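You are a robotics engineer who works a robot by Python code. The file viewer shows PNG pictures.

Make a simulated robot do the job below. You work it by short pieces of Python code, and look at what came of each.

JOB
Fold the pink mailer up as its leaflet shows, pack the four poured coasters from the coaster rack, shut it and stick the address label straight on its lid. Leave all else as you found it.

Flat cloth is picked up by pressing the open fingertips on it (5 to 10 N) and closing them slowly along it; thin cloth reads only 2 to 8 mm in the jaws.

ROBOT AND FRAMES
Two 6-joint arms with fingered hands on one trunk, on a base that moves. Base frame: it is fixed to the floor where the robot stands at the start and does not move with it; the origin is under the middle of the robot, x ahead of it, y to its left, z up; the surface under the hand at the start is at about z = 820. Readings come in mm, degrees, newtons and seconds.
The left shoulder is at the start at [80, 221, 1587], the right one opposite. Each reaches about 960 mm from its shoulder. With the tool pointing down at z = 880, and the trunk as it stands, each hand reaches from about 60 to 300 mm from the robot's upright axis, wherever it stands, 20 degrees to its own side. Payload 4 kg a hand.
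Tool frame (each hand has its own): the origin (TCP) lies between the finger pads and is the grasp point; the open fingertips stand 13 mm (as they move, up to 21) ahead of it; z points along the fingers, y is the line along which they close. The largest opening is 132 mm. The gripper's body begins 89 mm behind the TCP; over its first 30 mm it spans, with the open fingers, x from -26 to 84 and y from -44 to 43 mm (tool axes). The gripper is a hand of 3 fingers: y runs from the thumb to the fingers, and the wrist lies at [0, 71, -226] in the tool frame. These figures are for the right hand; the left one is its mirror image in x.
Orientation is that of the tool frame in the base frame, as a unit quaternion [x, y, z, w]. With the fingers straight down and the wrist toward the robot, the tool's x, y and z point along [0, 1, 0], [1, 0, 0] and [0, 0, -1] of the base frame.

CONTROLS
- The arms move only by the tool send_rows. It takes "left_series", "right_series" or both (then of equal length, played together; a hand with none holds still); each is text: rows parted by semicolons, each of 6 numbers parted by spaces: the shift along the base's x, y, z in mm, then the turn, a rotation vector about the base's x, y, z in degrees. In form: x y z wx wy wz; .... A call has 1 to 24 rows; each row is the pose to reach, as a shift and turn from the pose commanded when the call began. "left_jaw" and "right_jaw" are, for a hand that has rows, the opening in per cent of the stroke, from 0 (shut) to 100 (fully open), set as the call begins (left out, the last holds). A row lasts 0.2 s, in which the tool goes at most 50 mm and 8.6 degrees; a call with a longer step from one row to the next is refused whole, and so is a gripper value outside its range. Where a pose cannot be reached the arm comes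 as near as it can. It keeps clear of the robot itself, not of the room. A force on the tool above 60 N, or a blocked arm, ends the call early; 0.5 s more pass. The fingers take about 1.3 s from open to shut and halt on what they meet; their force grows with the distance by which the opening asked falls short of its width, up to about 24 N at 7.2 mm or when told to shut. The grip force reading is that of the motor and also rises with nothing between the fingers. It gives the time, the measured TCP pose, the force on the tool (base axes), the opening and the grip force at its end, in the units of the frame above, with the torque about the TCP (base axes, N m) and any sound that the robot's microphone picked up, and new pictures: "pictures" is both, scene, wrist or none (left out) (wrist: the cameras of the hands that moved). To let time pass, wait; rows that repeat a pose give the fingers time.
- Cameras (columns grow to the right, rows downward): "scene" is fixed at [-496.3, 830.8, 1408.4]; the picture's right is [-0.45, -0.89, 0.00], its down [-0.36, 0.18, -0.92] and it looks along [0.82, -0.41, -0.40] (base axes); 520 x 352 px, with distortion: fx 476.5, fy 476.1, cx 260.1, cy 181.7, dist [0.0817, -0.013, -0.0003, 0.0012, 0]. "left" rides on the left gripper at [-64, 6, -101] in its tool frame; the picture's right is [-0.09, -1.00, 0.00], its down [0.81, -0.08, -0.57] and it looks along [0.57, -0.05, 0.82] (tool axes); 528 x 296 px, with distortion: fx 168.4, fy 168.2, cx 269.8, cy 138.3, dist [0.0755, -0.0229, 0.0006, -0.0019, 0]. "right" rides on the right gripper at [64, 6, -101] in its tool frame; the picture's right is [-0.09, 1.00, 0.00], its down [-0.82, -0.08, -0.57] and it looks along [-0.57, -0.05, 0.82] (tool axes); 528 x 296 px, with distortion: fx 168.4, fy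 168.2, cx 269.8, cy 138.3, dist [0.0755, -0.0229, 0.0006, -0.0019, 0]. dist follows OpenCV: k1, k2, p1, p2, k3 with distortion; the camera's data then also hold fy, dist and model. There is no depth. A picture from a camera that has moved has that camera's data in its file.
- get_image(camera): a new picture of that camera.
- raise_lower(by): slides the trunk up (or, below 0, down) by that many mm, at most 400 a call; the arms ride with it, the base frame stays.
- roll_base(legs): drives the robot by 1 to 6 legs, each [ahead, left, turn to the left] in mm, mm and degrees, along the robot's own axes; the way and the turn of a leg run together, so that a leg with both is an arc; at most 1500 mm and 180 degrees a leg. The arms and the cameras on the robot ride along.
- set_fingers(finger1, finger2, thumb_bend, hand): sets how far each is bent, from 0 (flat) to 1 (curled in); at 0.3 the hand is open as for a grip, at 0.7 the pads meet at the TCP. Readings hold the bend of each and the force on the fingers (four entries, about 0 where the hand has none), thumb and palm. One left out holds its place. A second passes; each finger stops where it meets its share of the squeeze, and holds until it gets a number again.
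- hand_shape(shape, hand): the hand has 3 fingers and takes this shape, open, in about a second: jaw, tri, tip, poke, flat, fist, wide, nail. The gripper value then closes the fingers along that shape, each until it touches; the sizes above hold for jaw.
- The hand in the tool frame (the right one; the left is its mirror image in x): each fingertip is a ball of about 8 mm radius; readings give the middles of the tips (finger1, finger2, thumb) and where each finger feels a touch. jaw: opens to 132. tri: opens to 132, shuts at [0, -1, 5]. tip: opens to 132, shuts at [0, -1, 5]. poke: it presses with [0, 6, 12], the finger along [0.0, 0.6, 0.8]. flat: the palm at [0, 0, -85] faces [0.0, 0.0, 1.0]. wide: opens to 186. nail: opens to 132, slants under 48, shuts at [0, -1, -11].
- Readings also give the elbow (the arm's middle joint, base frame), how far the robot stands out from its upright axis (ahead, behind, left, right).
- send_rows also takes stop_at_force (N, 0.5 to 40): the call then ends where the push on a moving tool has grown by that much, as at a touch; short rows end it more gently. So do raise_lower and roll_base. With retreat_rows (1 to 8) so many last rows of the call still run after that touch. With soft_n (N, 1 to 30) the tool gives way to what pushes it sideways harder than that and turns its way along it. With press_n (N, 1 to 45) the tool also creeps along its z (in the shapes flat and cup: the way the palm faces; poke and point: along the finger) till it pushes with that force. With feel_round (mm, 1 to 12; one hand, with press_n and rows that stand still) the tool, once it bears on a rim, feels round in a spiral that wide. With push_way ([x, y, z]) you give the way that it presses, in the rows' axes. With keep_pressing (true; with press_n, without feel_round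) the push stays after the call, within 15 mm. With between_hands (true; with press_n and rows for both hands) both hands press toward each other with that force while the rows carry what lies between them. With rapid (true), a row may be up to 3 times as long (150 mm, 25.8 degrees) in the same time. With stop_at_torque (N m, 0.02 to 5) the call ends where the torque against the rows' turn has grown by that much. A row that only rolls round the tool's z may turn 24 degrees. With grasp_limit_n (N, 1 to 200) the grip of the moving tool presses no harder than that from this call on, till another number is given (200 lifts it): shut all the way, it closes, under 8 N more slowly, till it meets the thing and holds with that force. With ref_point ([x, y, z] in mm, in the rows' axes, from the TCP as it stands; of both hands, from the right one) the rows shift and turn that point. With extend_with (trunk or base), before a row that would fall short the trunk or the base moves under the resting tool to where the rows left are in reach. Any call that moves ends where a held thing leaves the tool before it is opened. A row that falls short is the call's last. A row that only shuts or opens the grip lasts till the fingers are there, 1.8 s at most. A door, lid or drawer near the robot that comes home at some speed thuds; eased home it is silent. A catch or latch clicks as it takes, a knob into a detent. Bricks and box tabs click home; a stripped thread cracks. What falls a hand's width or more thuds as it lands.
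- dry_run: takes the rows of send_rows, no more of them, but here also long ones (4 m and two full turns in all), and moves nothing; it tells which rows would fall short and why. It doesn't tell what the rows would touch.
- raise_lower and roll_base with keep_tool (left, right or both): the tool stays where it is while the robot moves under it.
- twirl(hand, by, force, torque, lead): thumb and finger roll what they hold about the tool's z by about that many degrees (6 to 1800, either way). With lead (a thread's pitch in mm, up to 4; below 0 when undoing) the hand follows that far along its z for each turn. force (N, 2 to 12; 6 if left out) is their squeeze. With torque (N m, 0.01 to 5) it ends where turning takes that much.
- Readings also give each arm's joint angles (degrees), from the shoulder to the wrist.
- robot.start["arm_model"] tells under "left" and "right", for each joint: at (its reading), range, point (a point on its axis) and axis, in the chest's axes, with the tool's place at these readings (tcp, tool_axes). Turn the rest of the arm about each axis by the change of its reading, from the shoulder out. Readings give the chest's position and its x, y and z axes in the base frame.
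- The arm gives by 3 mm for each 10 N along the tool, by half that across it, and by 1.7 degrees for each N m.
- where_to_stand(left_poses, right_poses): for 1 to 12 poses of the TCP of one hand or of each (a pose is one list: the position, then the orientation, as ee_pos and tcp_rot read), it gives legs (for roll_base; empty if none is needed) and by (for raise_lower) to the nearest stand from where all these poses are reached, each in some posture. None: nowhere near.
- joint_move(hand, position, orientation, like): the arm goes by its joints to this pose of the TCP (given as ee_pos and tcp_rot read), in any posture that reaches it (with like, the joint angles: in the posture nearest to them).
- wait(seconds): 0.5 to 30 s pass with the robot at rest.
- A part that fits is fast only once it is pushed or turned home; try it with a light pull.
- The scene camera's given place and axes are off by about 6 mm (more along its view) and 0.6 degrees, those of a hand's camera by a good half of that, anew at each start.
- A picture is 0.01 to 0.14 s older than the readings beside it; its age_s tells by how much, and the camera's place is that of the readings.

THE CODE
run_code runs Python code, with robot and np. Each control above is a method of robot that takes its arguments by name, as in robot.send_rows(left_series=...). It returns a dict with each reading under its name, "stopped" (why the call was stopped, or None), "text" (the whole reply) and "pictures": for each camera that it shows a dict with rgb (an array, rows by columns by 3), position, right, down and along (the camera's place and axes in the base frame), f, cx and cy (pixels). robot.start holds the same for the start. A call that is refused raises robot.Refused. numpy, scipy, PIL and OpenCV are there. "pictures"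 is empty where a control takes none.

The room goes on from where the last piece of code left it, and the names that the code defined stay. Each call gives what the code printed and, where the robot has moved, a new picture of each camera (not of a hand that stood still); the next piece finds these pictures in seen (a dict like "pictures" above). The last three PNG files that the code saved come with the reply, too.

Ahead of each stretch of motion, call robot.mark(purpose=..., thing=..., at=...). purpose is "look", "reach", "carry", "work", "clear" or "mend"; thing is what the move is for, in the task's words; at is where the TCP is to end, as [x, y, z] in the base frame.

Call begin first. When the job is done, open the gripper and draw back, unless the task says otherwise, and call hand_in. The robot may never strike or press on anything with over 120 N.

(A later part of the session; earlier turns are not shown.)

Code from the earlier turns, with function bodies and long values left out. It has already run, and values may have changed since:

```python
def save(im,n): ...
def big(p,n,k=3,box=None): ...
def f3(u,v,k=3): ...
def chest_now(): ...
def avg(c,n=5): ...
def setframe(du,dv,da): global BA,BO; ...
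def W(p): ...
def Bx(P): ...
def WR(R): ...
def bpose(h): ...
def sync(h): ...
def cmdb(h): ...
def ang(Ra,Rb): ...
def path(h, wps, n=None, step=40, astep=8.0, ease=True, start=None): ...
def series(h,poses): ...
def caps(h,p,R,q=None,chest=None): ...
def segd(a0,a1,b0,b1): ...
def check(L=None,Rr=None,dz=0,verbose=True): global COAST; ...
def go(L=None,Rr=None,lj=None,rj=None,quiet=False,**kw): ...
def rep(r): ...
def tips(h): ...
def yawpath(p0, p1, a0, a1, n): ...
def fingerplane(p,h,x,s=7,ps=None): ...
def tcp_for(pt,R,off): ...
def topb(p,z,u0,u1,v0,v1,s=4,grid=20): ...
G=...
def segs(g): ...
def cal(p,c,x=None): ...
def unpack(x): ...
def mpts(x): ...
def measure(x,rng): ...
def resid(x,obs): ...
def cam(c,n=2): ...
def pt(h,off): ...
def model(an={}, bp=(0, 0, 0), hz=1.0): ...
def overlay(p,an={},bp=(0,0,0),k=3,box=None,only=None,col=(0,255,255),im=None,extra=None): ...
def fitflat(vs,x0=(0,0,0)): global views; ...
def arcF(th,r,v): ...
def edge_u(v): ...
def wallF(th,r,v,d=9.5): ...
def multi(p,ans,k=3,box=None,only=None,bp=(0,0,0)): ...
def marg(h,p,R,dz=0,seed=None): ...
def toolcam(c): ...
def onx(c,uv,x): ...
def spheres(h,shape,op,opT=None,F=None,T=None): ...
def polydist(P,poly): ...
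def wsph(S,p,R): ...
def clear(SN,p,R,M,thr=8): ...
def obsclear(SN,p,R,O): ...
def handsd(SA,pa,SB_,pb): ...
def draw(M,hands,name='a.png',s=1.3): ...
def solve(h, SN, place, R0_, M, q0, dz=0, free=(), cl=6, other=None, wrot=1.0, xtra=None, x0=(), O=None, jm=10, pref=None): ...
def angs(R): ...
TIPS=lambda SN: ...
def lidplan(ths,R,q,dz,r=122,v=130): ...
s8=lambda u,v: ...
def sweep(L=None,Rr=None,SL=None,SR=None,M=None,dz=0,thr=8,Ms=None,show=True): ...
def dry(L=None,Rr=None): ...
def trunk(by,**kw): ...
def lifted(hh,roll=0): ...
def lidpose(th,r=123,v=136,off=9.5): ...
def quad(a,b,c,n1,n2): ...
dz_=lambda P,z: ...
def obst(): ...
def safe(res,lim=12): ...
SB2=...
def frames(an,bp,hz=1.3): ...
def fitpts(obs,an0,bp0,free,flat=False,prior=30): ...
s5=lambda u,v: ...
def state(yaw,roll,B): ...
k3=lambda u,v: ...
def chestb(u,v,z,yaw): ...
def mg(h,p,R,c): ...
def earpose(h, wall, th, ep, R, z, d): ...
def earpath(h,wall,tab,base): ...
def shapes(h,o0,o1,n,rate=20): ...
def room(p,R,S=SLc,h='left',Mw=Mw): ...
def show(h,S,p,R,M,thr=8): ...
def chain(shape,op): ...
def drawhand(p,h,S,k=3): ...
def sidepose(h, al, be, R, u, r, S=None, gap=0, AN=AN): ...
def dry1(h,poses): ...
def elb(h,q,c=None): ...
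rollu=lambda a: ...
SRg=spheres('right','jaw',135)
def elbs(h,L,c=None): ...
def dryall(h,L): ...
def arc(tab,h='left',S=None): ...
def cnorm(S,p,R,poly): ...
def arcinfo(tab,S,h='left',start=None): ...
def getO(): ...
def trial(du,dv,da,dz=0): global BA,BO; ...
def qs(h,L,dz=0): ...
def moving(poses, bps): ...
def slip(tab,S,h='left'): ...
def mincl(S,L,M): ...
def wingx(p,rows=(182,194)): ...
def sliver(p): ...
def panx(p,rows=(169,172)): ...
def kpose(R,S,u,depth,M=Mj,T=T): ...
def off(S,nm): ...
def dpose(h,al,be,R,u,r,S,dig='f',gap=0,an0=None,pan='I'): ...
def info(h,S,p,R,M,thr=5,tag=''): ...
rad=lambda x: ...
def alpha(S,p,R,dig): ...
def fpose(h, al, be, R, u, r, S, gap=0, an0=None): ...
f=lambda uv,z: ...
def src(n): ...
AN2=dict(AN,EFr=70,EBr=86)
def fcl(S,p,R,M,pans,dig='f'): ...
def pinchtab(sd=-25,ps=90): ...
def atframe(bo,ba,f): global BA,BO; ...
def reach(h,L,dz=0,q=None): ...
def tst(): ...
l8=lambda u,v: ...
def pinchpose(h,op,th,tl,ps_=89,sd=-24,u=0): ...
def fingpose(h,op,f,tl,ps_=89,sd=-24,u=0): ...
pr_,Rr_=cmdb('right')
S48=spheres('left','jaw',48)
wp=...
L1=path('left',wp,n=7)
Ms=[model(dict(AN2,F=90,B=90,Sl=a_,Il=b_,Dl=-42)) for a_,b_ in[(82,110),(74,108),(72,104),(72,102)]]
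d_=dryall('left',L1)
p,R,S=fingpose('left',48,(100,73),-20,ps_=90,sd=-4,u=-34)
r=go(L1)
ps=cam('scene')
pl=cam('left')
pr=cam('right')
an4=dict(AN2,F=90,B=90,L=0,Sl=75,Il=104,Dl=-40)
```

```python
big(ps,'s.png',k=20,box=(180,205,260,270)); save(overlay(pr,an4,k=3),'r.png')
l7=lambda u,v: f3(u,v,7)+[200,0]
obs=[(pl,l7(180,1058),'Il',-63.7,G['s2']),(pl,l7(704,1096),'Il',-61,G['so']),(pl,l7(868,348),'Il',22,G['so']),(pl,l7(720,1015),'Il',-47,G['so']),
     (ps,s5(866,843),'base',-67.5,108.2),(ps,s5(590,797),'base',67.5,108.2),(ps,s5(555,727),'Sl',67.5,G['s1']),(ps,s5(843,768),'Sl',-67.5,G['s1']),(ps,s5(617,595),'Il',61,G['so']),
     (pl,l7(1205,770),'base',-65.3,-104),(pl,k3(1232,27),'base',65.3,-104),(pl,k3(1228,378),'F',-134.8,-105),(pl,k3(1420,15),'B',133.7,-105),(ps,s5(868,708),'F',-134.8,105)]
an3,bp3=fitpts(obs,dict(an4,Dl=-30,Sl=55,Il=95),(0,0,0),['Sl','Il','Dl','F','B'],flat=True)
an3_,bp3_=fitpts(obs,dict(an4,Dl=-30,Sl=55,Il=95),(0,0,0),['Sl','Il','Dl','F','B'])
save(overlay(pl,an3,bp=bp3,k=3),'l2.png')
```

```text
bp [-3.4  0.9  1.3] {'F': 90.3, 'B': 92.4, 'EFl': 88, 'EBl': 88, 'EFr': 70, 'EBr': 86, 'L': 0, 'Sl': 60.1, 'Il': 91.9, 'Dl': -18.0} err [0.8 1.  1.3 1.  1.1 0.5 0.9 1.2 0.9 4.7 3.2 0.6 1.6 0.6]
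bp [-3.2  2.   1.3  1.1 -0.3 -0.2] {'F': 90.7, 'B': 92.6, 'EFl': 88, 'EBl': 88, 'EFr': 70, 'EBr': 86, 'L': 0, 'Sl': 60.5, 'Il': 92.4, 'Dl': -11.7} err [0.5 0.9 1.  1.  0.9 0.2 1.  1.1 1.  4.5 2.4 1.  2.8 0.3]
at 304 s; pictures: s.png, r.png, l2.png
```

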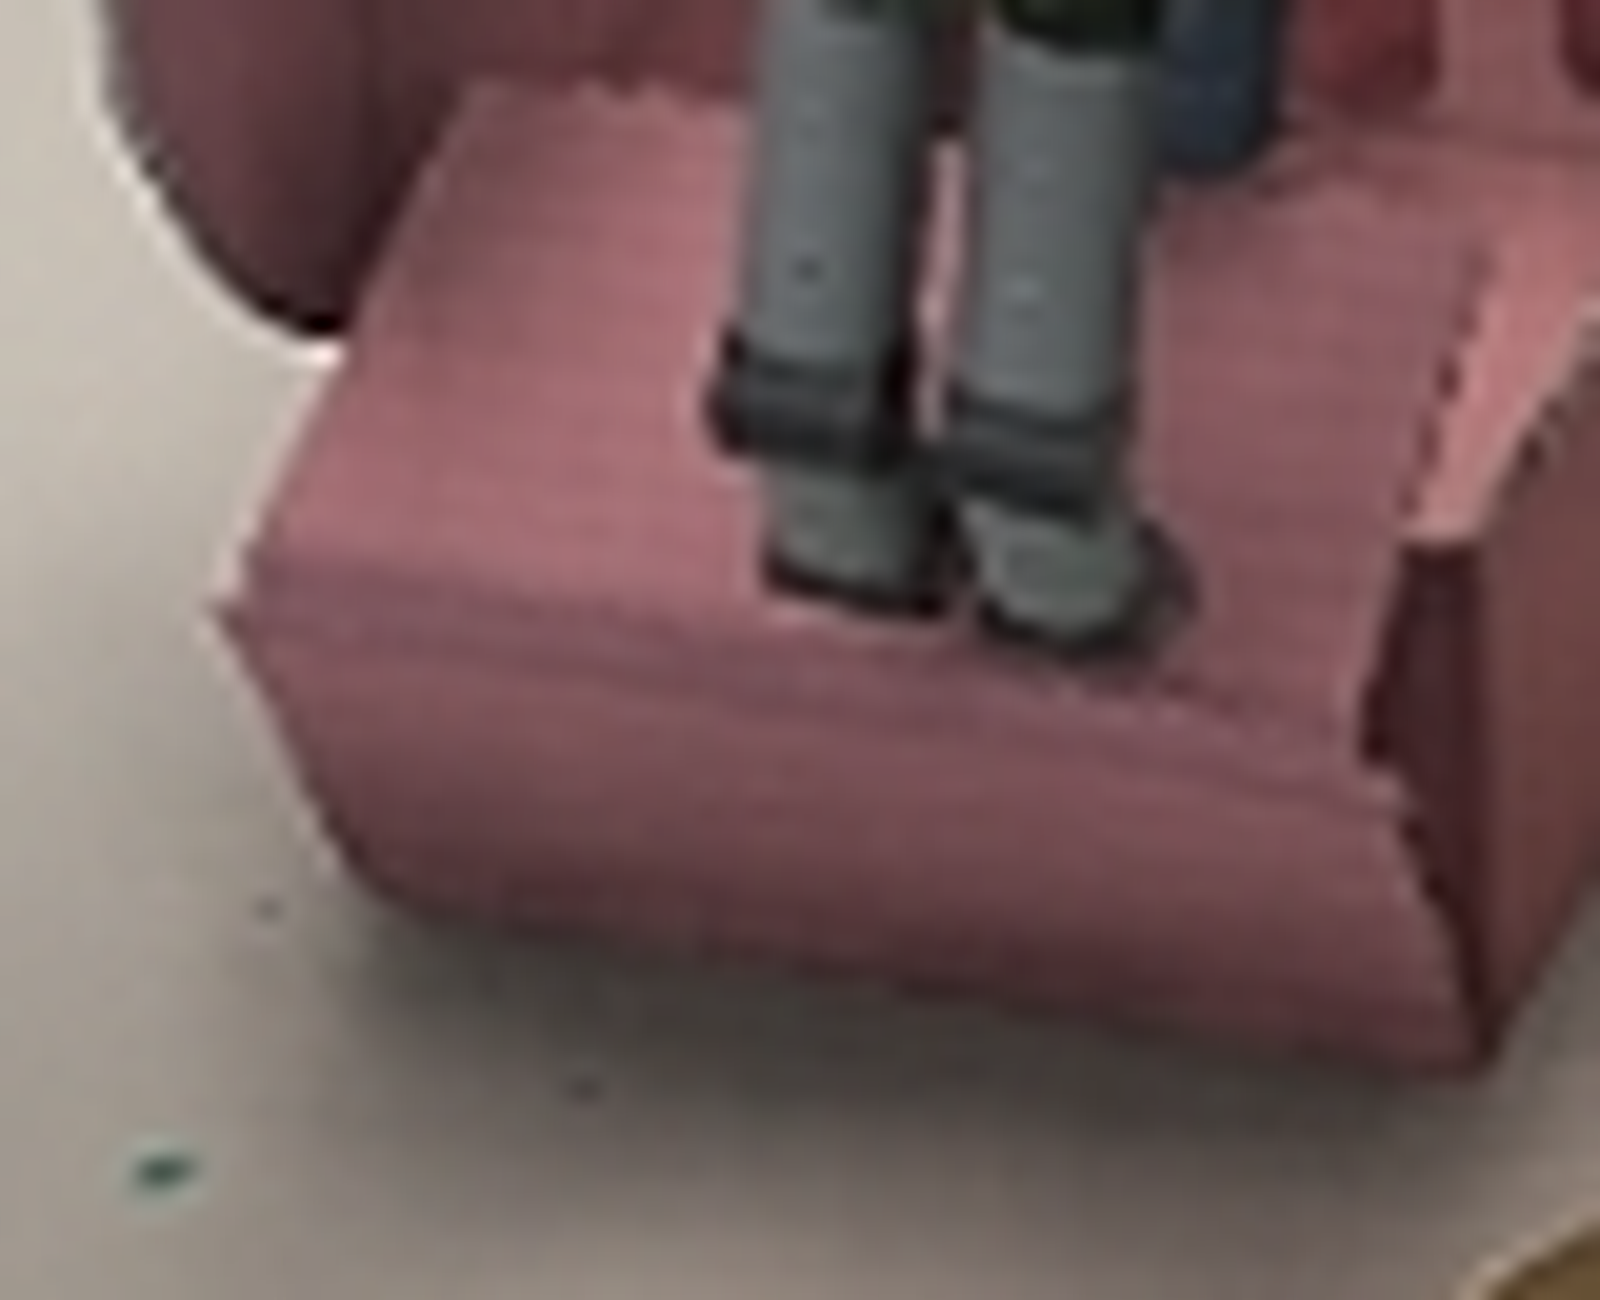

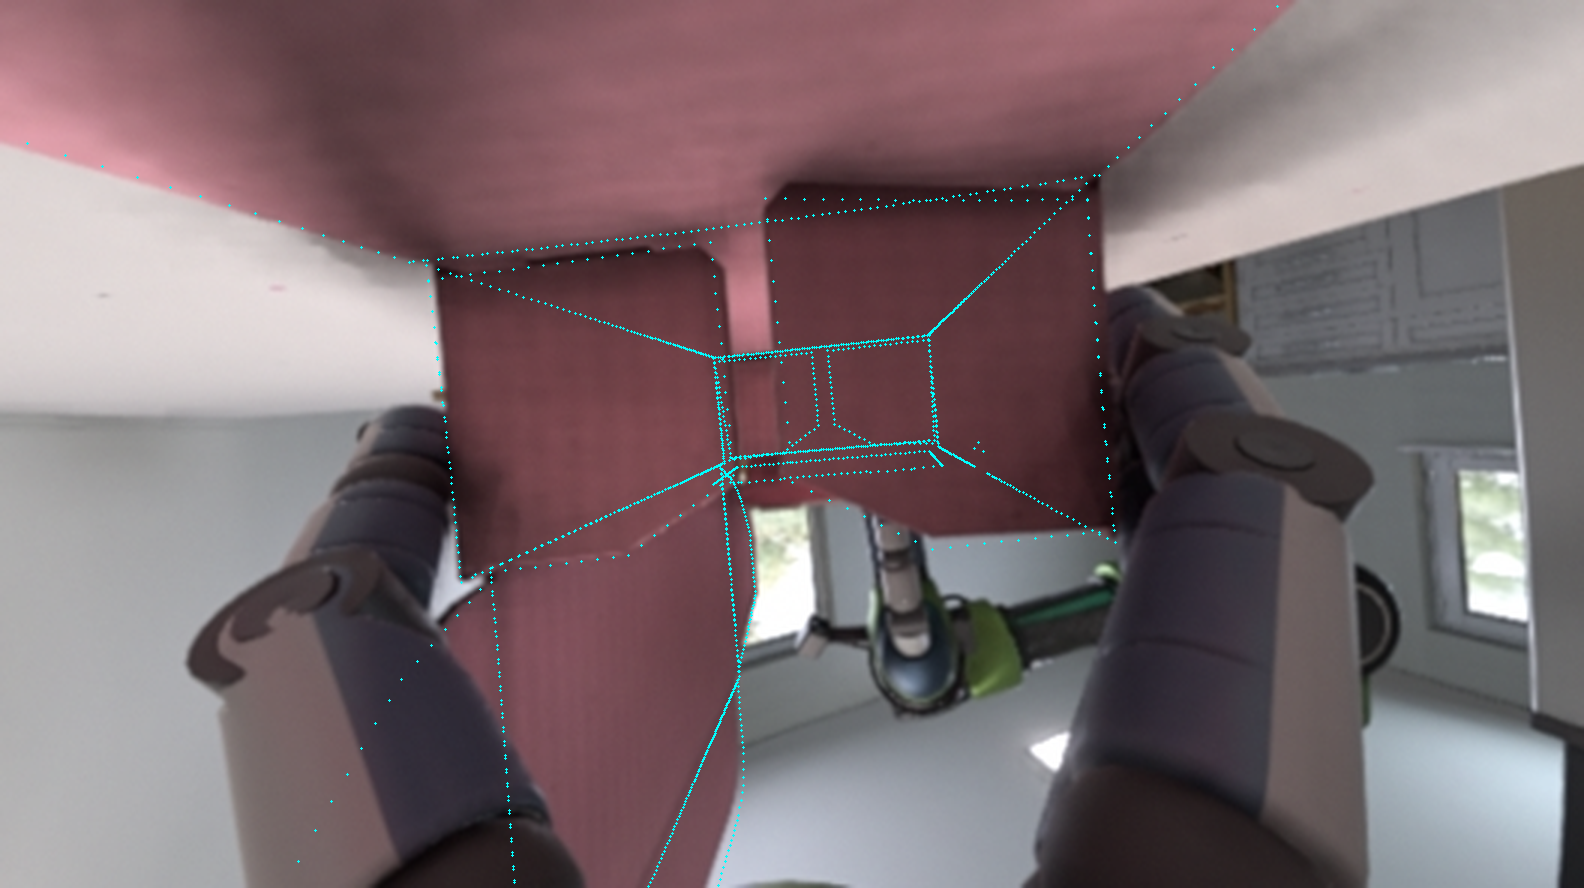

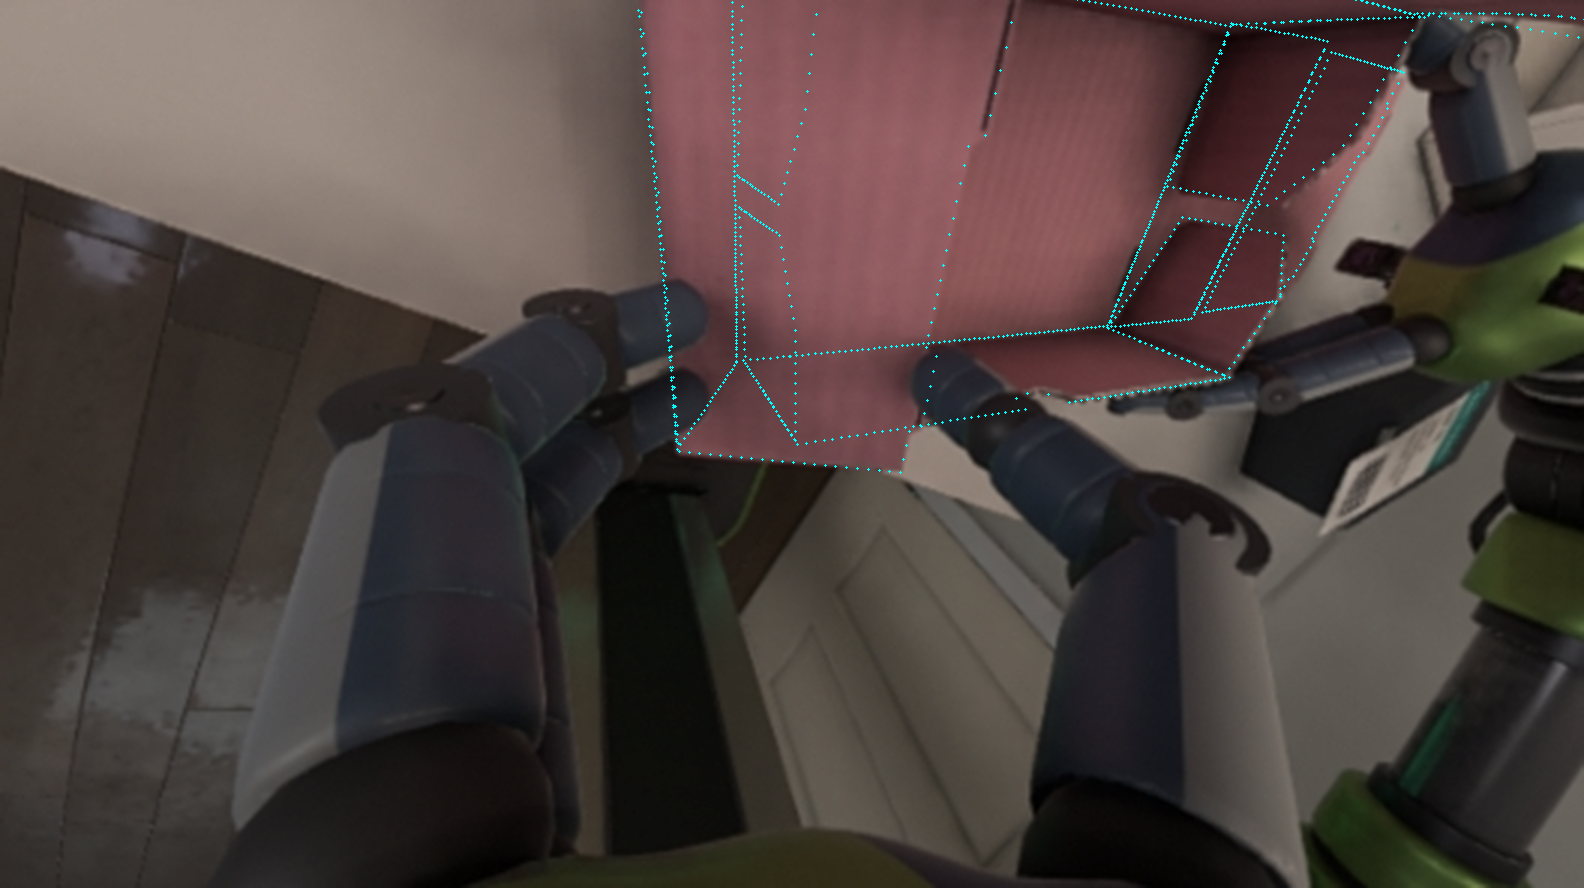

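```python
setframe(-3,1,1.2); O=getO()
FP=lambda f,tl,op=48: fingpose('left',op,f,tl,ps_=90,sd=-7,u=-27)[:2]
wa=[FP((158,78),-28),FP((162,64),-34),FP((155,56),-36)]
wb=[FP((149,56),-35),FP((132,61),-22),FP((116,64),-11),FP((113.5,63),-8)]
for (p,R),(a_,b_) in zip(wa+wb,[(60,92)]*3+[(60,98),(75,100),(89,98),(90,100)]): info('left',S48,p,R,model(dict(AN2,F=90,B=90,Sl=a_,Il=b_,Dl=-10)),thr=6)
L1=path('left',wa,n=4)+path('left',wb,n=7,start=wa[-1]); d_=dryall('left',L1); print(d_,elbs('left',L1))
if d_.startswith('every'):
    robot.mark(purpose='work',thing='pink mailer left side wall',at=W(L1[-1][0]).tolist())
    r=go(L1); print(np.round(tips('left'),1).tolist())
    if r['stopped']: sync('right')
    ps=cam('scene'); pl=cam('left'); pr=cam('right'); an4=dict(AN2,F=90,B=90,L=0,Sl=90,Il=100,Dl=-10)
    save(overlay(pl,an4,k=3),'l.png'); big(ps,'s2.png',k=20,box=(180,205,260,270)); save(overlay(ps,an4,k=5,box=SB2),'s.png')
```

```text
[-28, 132, 97] [90, -28, -7] {'th': [-27, 102, 109], 'f1': [-15, 159, 79], 'f2': [-39, 157, 77]} {} {}
 [-28, 138, 86] [90, -34, -7] {'th': [-27, 109, 101], 'f1': [-15, 163, 65], 'f2': [-39, 161, 63]} {'thtip-Il': 5.5} {}
 [-28, 132, 79] [90, -36, -7] {'th': [-27, 104, 94], 'f1': [-15, 156, 57], 'f2': [-39, 154, 55]} {'f1tip-Sl': 4.5, 'f2tip-Sl': 3.6, 'f1tip-Pl': 4.5, 'f2tip-Pl': 3.6, 'thtip-Il': -2.6, 'th3-Il': 2.7} {}
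 [-28, 126, 78] [90, -35, -7] {'th': [-27, 97, 94], 'f1': [-15, 150, 57], 'f2': [-39, 148, 55]} {'f1tip-Sl': -1.3, 'f23-Sl': 2.3, 'f2tip-Sl': -1.7, 'f13-Sl': 4.0, 'f1tip-Pl': -1.3, 'f23-Pl': 2.3, 'f2tip-Pl': -1.5, 'f13-Pl': 4.0, 'f23-Il': 5.4, 'thtip-Il': -1.0, 'f13-Il': 5.9, 'f2tip-Il': 4.3, 'f1tip-Il': 3.4, 'th3-Il': 4.4} {}
 [-28, 104, 78] [90, -22, -7] {'th': [-27, 73, 86], 'f1': [-15, 133, 62], 'f2': [-39, 131, 60]} {'f1tip-Sl': -1.7, 'f23-Sl': 1.0, 'f2tip-Sl': -2.1, 'f13-Sl': 2.0, 'f1tip-Pl': -1.3, 'f23-Pl': 1.0, 'f2tip-Pl': -0.3, 'f13-Pl': 2.0, 'f23-Il': 5.8, 'thtip-Il': -0.8, 'f13-Il': 5.7, 'f1tip-Il': 4.8, 'th3-Il': 4.6} {}
 [-28, 86, 75] [90, -11, -7] {'th': [-27, 53, 77], 'f1': [-15, 116, 65], 'f2': [-39, 116, 63]} {'f1tip-EFl': 2.9, 'f23-EFl': 4.2, 'f2tip-EFl': 0.2, 'f1tip-Sl': -2.4, 'f23-Sl': 0.5, 'f2tip-Sl': -2.9, 'f13-Sl': 1.3, 'f1tip-Pl': -1.6, 'f23-Pl': 0.5, 'f2tip-Pl': -0.3, 'f13-Pl': 1.3, 'f23-Il': 5.6, 'thtip-Il': -0.3, 'f13-Il': 5.4, 'f1tip-Il': 4.8, 'th3-Il': 5.1} {}
 [-28, 83, 72] [90, -8, -7] {'th': [-27, 50, 73], 'f1': [-15, 114, 64], 'f2': [-39, 113, 62]} {'f1tip-EFl': 0.5, 'f23-EFl': 1.3, 'f2tip-EFl': -2.2, 'f1tip-Sl': -3.9, 'f23-Sl': -1.1, 'f2tip-Sl': -4.3, 'f13-Sl': -0.5, 'f1tip-Pl': -2.1, 'f23-Pl': -1.1, 'f2tip-Pl': -0.2, 'f13-Pl': -0.5, 'f23-Il': 4.6, 'thtip-Il': -1.5, 'f13-Il': 4.0, 'f1tip-Il': 4.5, 'th3-Il': 3.9} {}
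every row is in reach [(34, 210), (27, 205), (28, 203), (31, 203), (29, 206), (28, 209), (30, 212), (33, 215), (38, 218), (45, 220), (53, 221)]
t 306.8 stopped: None chest z 1453.2
  left box [-27.7  84.6  76.6] err [-0.1  2.1  4.2] 1.4 F [-1.3 11.4 15.7] open 55.0 ff [0.0, 18.4, 0.0, 0.1, 0.0, 0.0]
  right box [ -4.3 -96.   40.8] err [ 2.8 -8.4  3.3] 1.1 F [ 5.2 -9.4  1.3] open 149.7 ff [0.0, 0.1, 0.0, 0.1, 10.8, 0.0]
     left_touch: [-, [16.5, 43.7, 15.8], -]
     right_touch: [-, -, [-2.4, -75.8, -18.2]]
     left joints allow a turn about the tool's z of: [60.0, -50.0]
     stops so far: 1, the hardest at 64 N
[[-14.7, 116.8, 69.8], [-38.4, 126.4, 63.6], [-27.9, 51.4, 76.6]]
at 307 s; pictures: scene, right, left, l.png, s2.png, s.png
```

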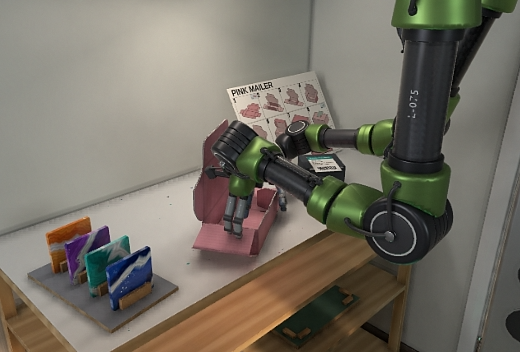

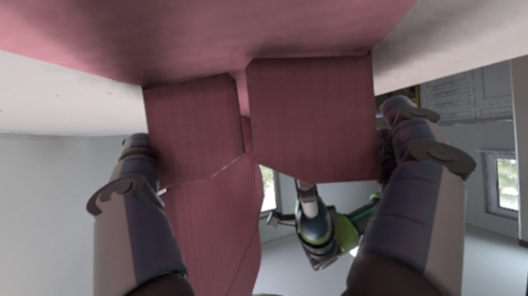

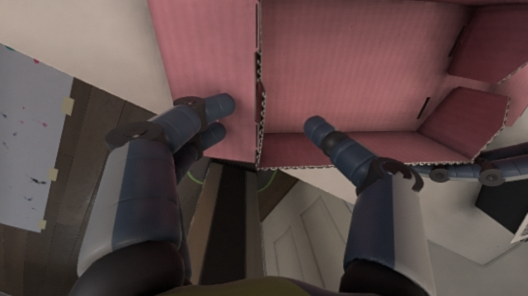

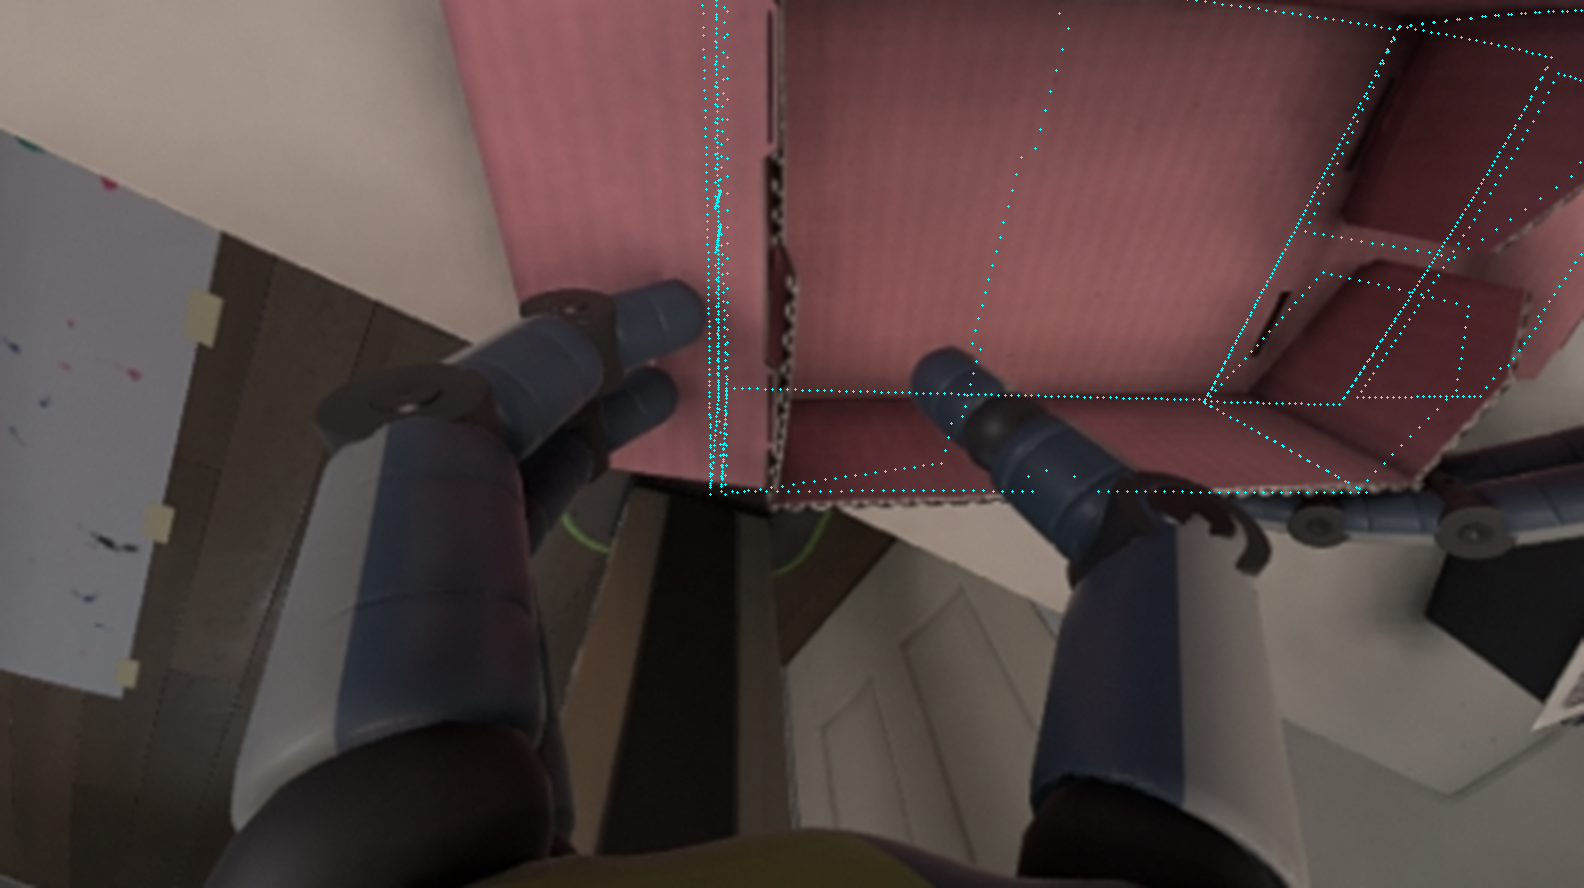

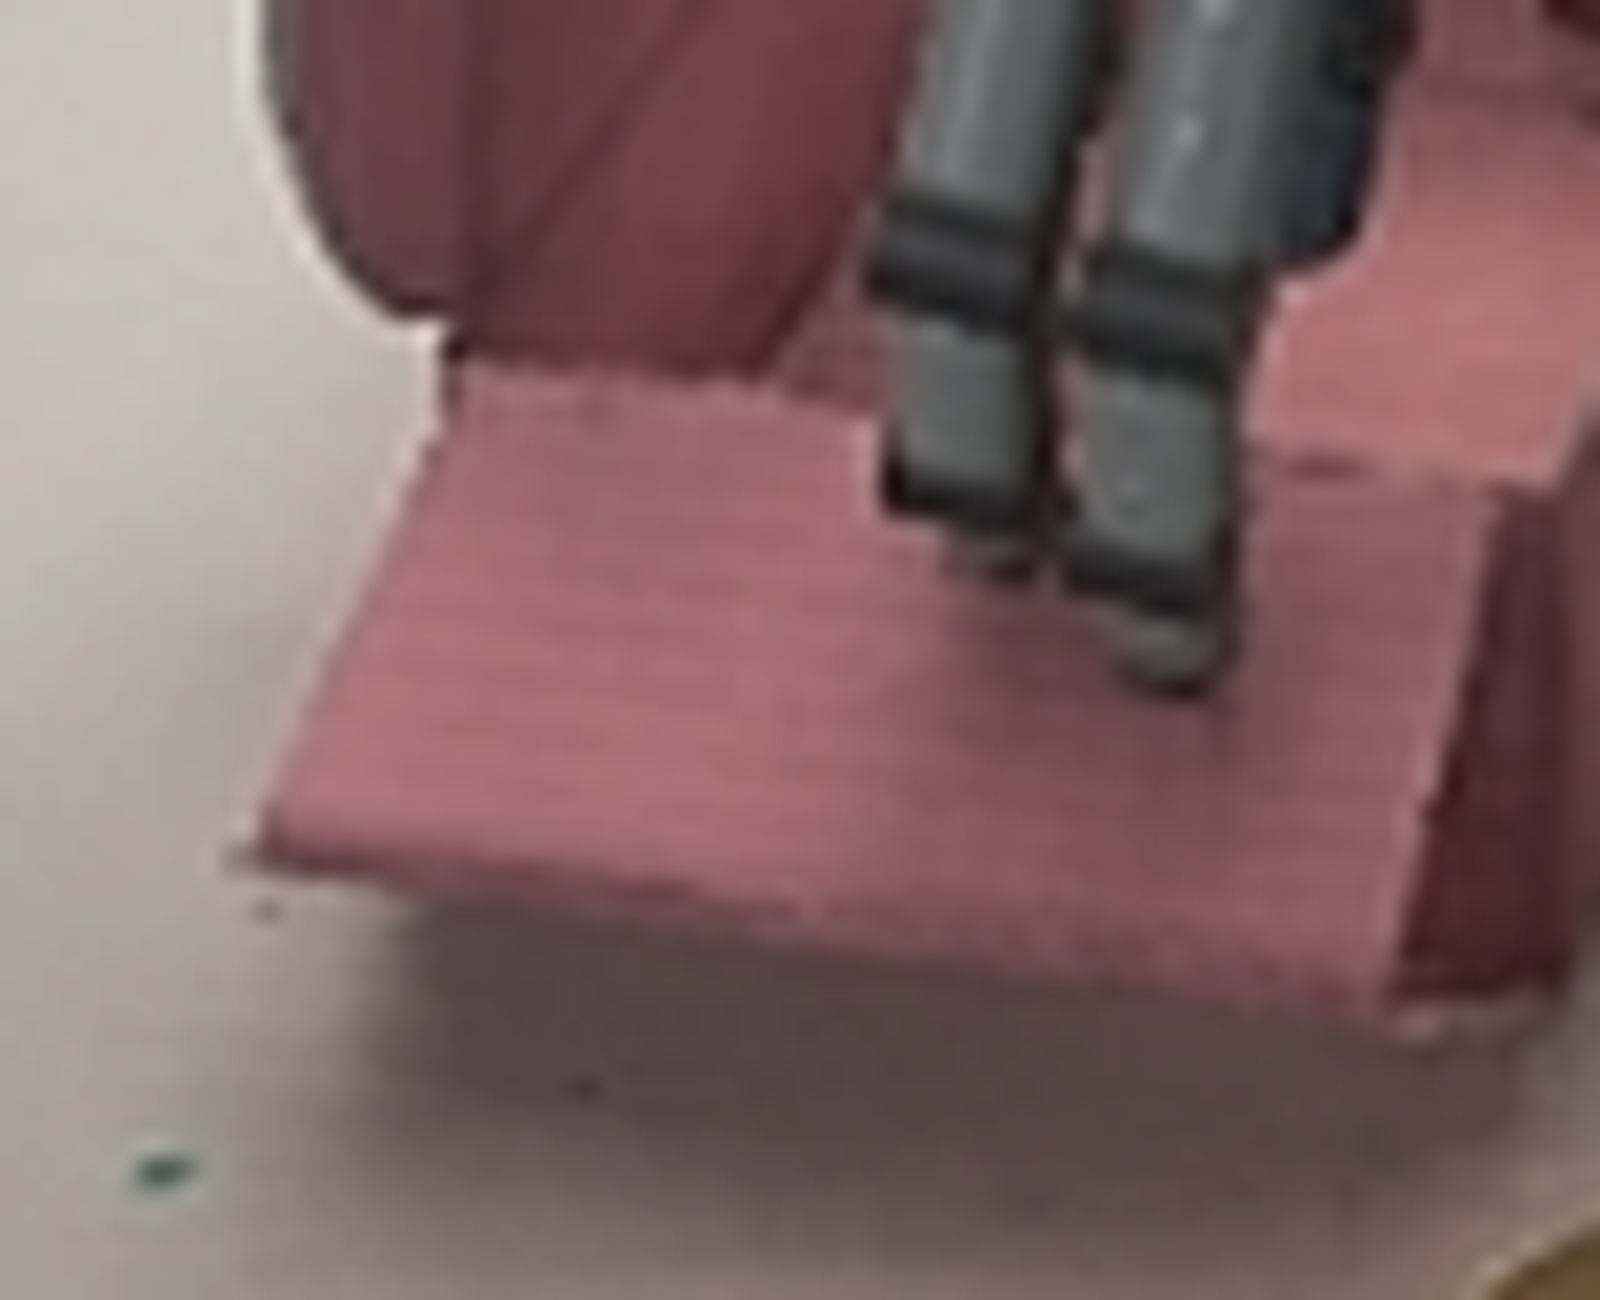

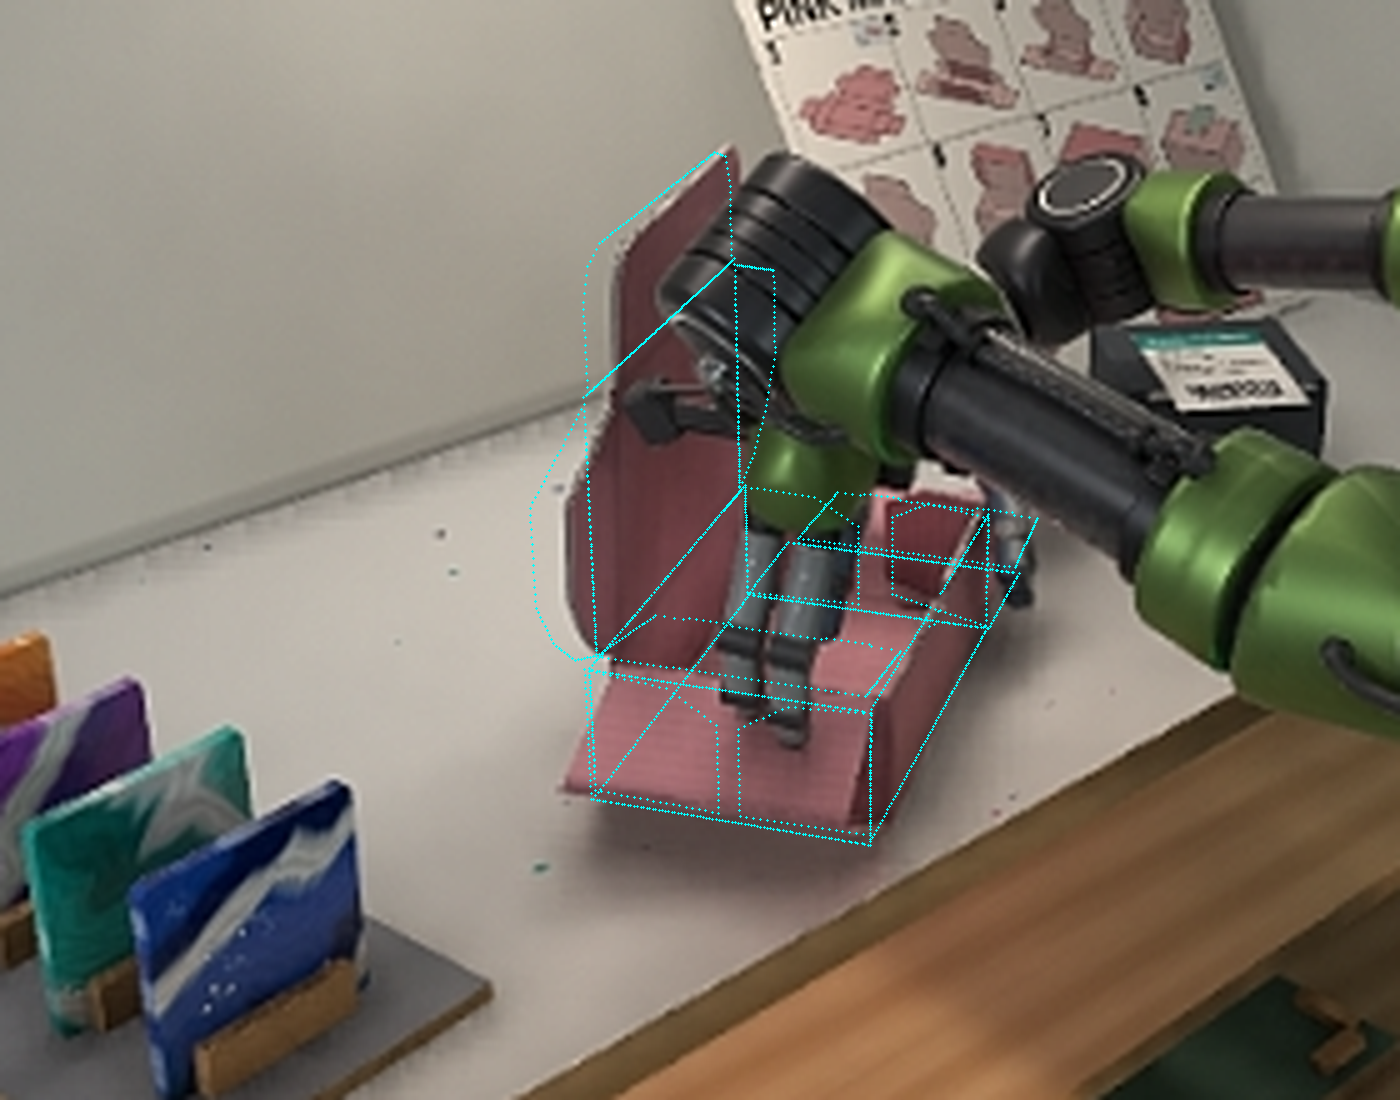

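```python
L1=path('left',[FP((128,78),-12),FP((150,96),-24),FP((180,98),-36)],n=6); d_=dryall('left',L1); print(d_,elbs('left',L1))
robot.mark(purpose='mend',thing='pink mailer left side wall',at=W(L1[-1][0]).tolist())
if d_.startswith('every'):
    r=go(L1); print(np.round(tips('left'),1).tolist(),np.round(tips('right'),1).tolist())
    if r['stopped']: sync('right')
    ps=cam('scene'); pl=cam('left'); pr=cam('right'); an4=dict(AN2,F=90,B=90,L=0,Sl=40,Il=90,Dl=-10)
    save(overlay(pl,an4,k=3),'l.png'); save(overlay(pr,an4,k=3),'r.png'); save(overlay(ps,an4,k=5,box=SB2),'s.png')
```

```text
every row is in reach [(43, 219), (36, 216), (31, 212), (29, 207), (29, 202), (32, 199)]
t 308.9 stopped: None chest z 1453.1
  left box [-27.9 155.7 121.1] err [-0.3 -1.3  0.3] 0.3 F [0.3 0.4 0.5] open 49.5 ff [0.0, 0.0, 0.0, 0.0, 0.0, 0.0]
  right box [ -6.9 -90.6  38.7] err [ 0.2 -3.   1.2] 0.3 F [-0.8 -0.5  0.6] open 150.9 ff [0.0, 2.4, 0.0, 0.0, 0.8, 0.1]
     right_touch: [-, [-8.9, 60.0, -37.9], [-2.0, -71.6, -6.8]]
     left joints allow a turn about the tool's z of: [40.0, -50.0]
     stops so far: 1, the hardest at 64 N
[[-15.1, 180.4, 99.2], [-38.3, 178.0, 96.7], [-27.9, 126.8, 137.5]] [[-89.9, -91.6, 30.7], [-86.4, -77.9, 49.5], [75.3, -97.2, 38.1]]
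at 309 s; pictures: scene, right, left, l.png, r.png, s.png
```

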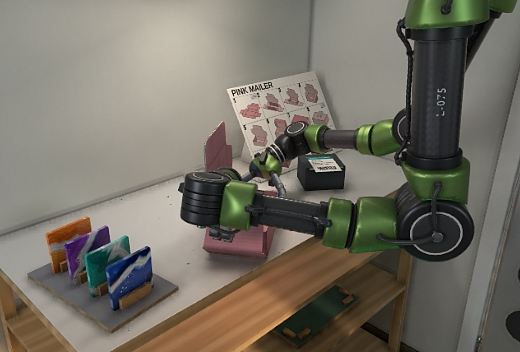

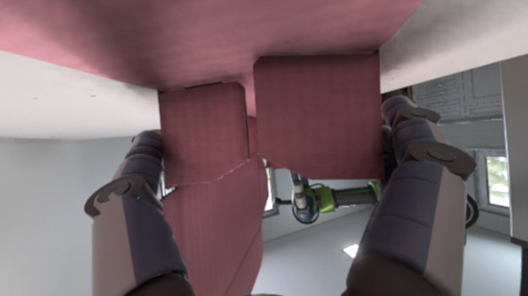

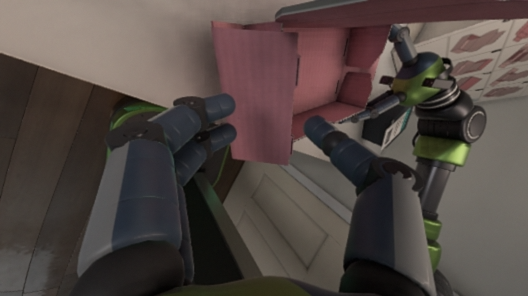

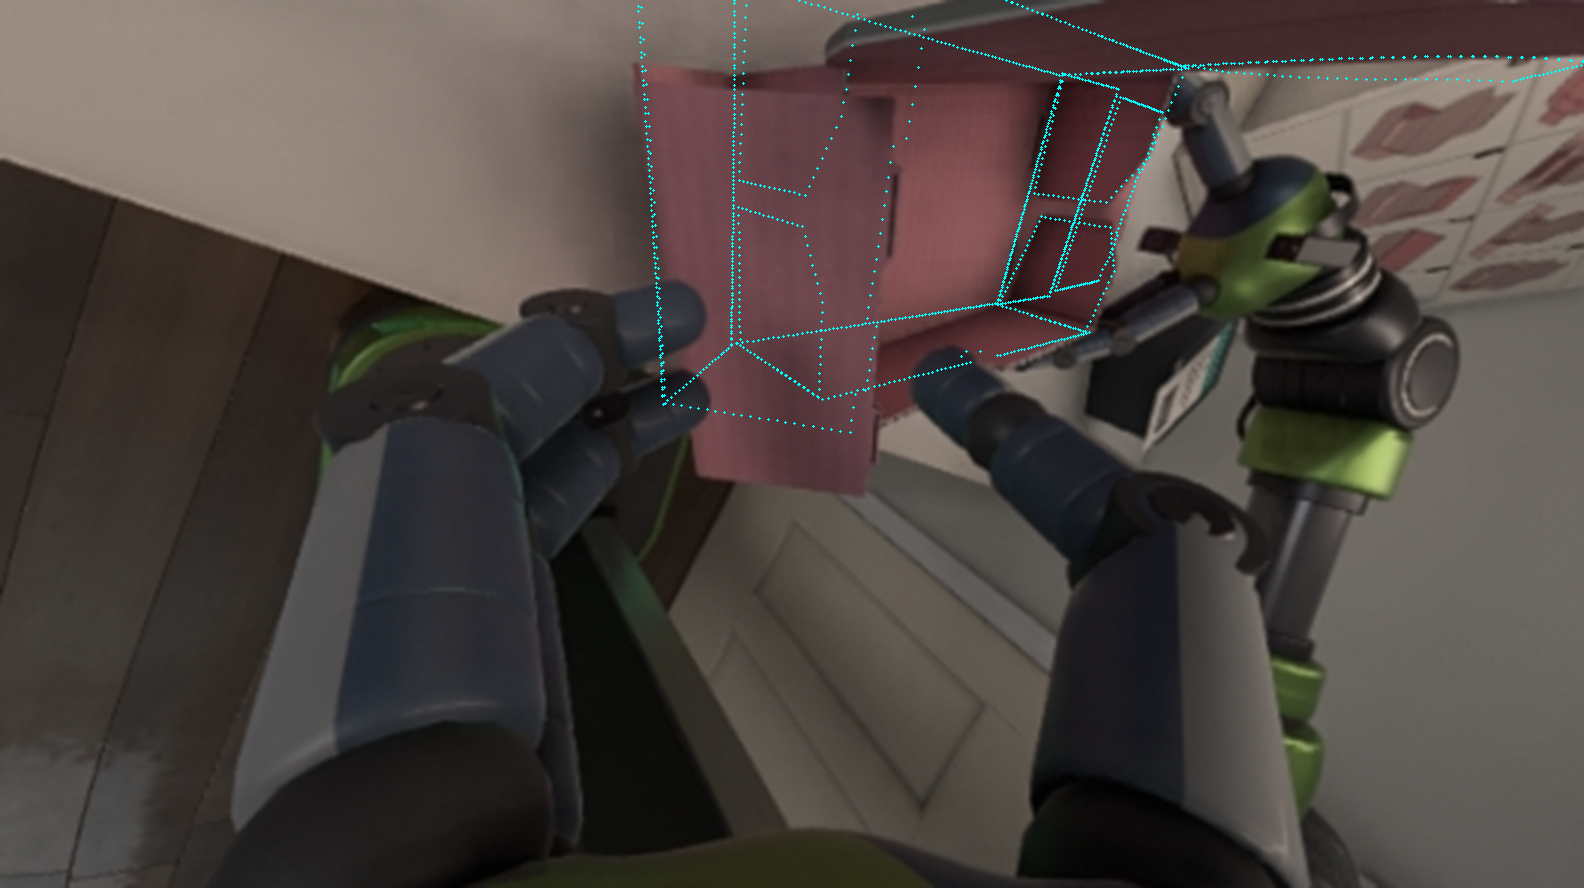

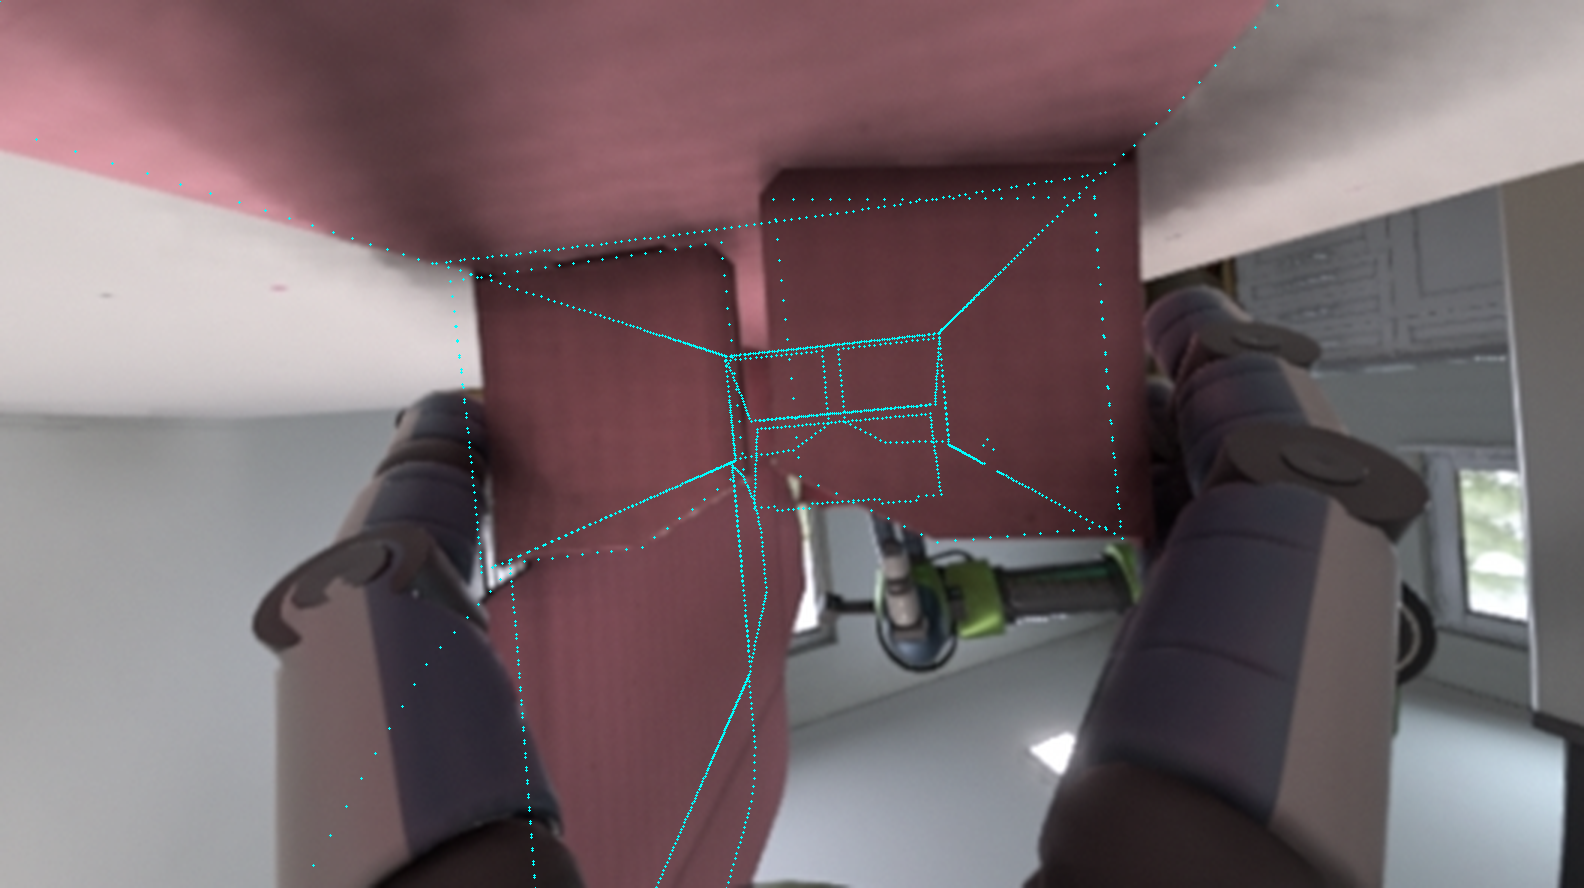

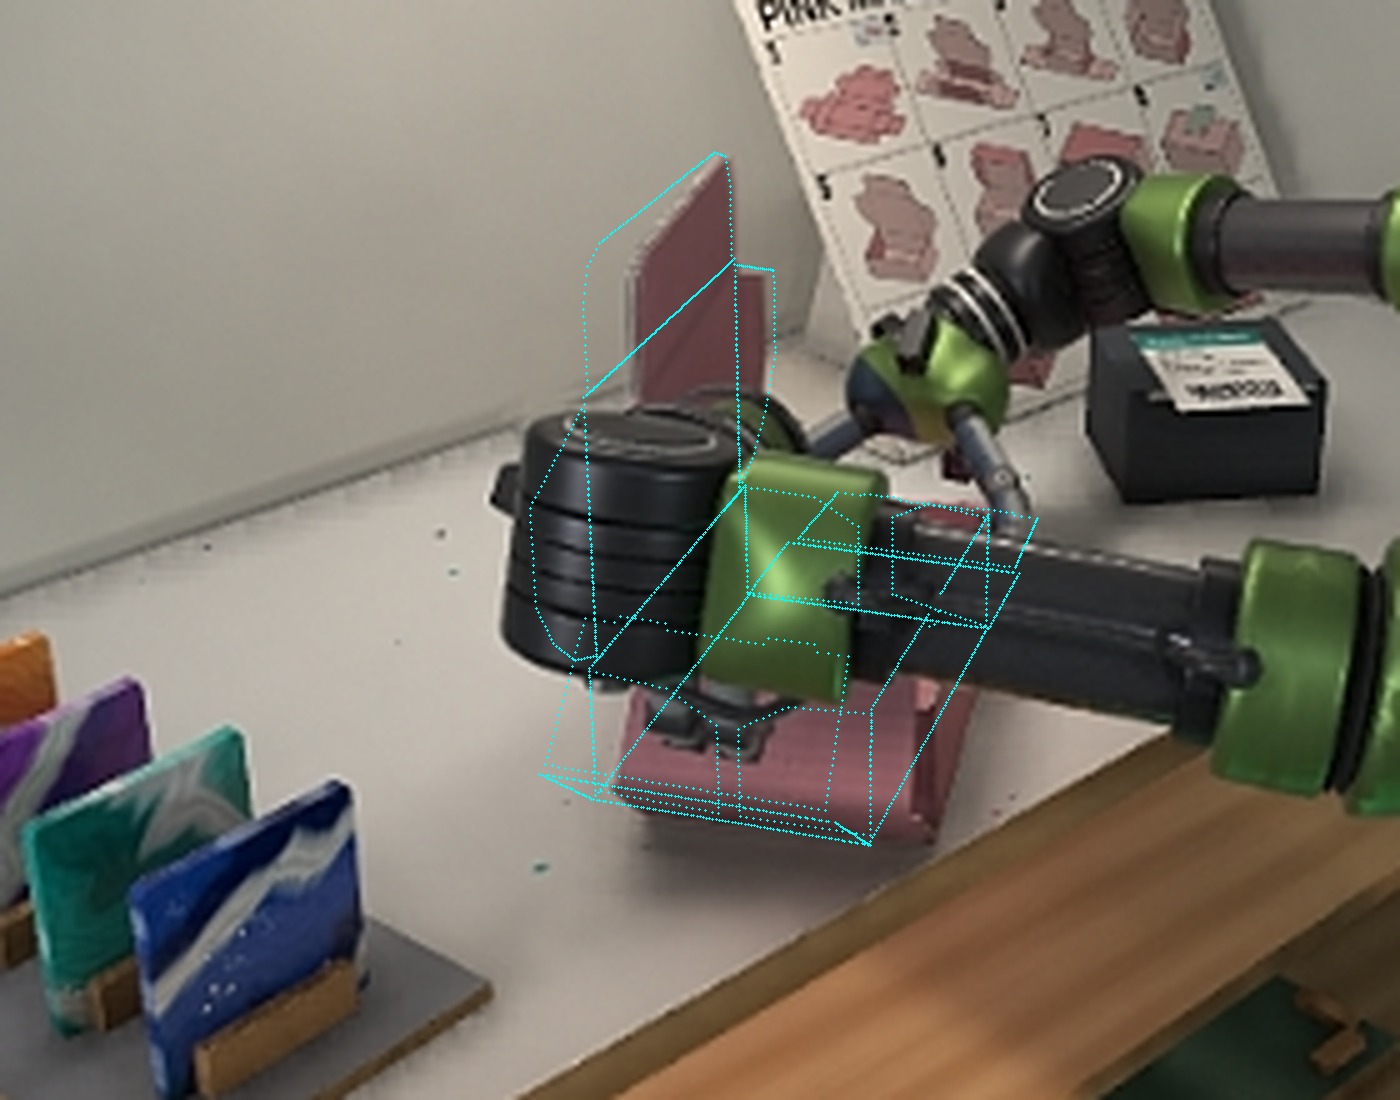

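```python
big(pl,'l.png',k=7,box=(200,0,420,190)); big(ps,'s.png',k=14,box=(190,215,290,285))
obs=[(pl,k3(634,65),'Sl',67.5,G['s1']),(pl,k3(697,475),'Il',-63.7,G['s2']),(pl,k3(893,98),'Il',61,G['so']),(pl,k3(864,495),'Il',-61,G['so']),
     (pl,k3(1055,85),'base',65.3,-104),(pl,k3(1012,305),'base',-65.3,-104),(pl,k3(1176,72),'B',133.7,-105),(pl,k3(1097,335),'F',-134.8,-105),(pl,k3(842,68),'B',133.7,105),
     (ps,s5(932,842),'base',-67.5,108.2),(ps,s5(608,795),'Sl',67.5,G['s1']),(ps,s5(915,838),'Sl',-67.5,G['s1']),(ps,s5(769,272),'Wr',237,-G['wo']),
     (pr,k3(474,272),'base',68,-106),(pr,k3(1137,146),'base',-68,-106),(pr,k3(497,570),'B',133.7,-106),(pr,k3(1143,538),'F',-133,-106)]
an3,bp3=fitpts(obs,dict(an4),(0,0,7),['Sl','Il','F','B'],flat=True)
an3_,bp3_=fitpts(obs,dict(an4),(0,0,7),['Sl','Il','F','B'])
save(overlay(pl,an3_,bp=bp3_,k=3),'l2.png')
```

```text
bp [-14.6  -2.8   6.8] {'F': 92.4, 'B': 89.2, 'EFl': 88, 'EBl': 88, 'EFr': 70, 'EBr': 86, 'L': 0, 'Sl': 40.6, 'Il': 88.1, 'Dl': -10} err [1.5 0.9 0.4 0.  1.9 3.4 2.  2.1 1.4 0.7 1.4 4.2 2.  0.9 2.  3.2 2.5]
bp [-14.3  -2.7   6.7  -0.8  -0.2  -0.4] {'F': 92.5, 'B': 89.1, 'EFl': 88, 'EBl': 88, 'EFr': 70, 'EBr': 86, 'L': 0, 'Sl': 41.5, 'Il': 86.9, 'Dl': -10} err [1.  1.5 0.1 0.5 1.9 3.8 1.9 2.1 0.6 0.5 1.5 3.8 1.8 1.1 1.  3.7 0.8]
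at 309 s; pictures: l.png, s.png, l2.png
```

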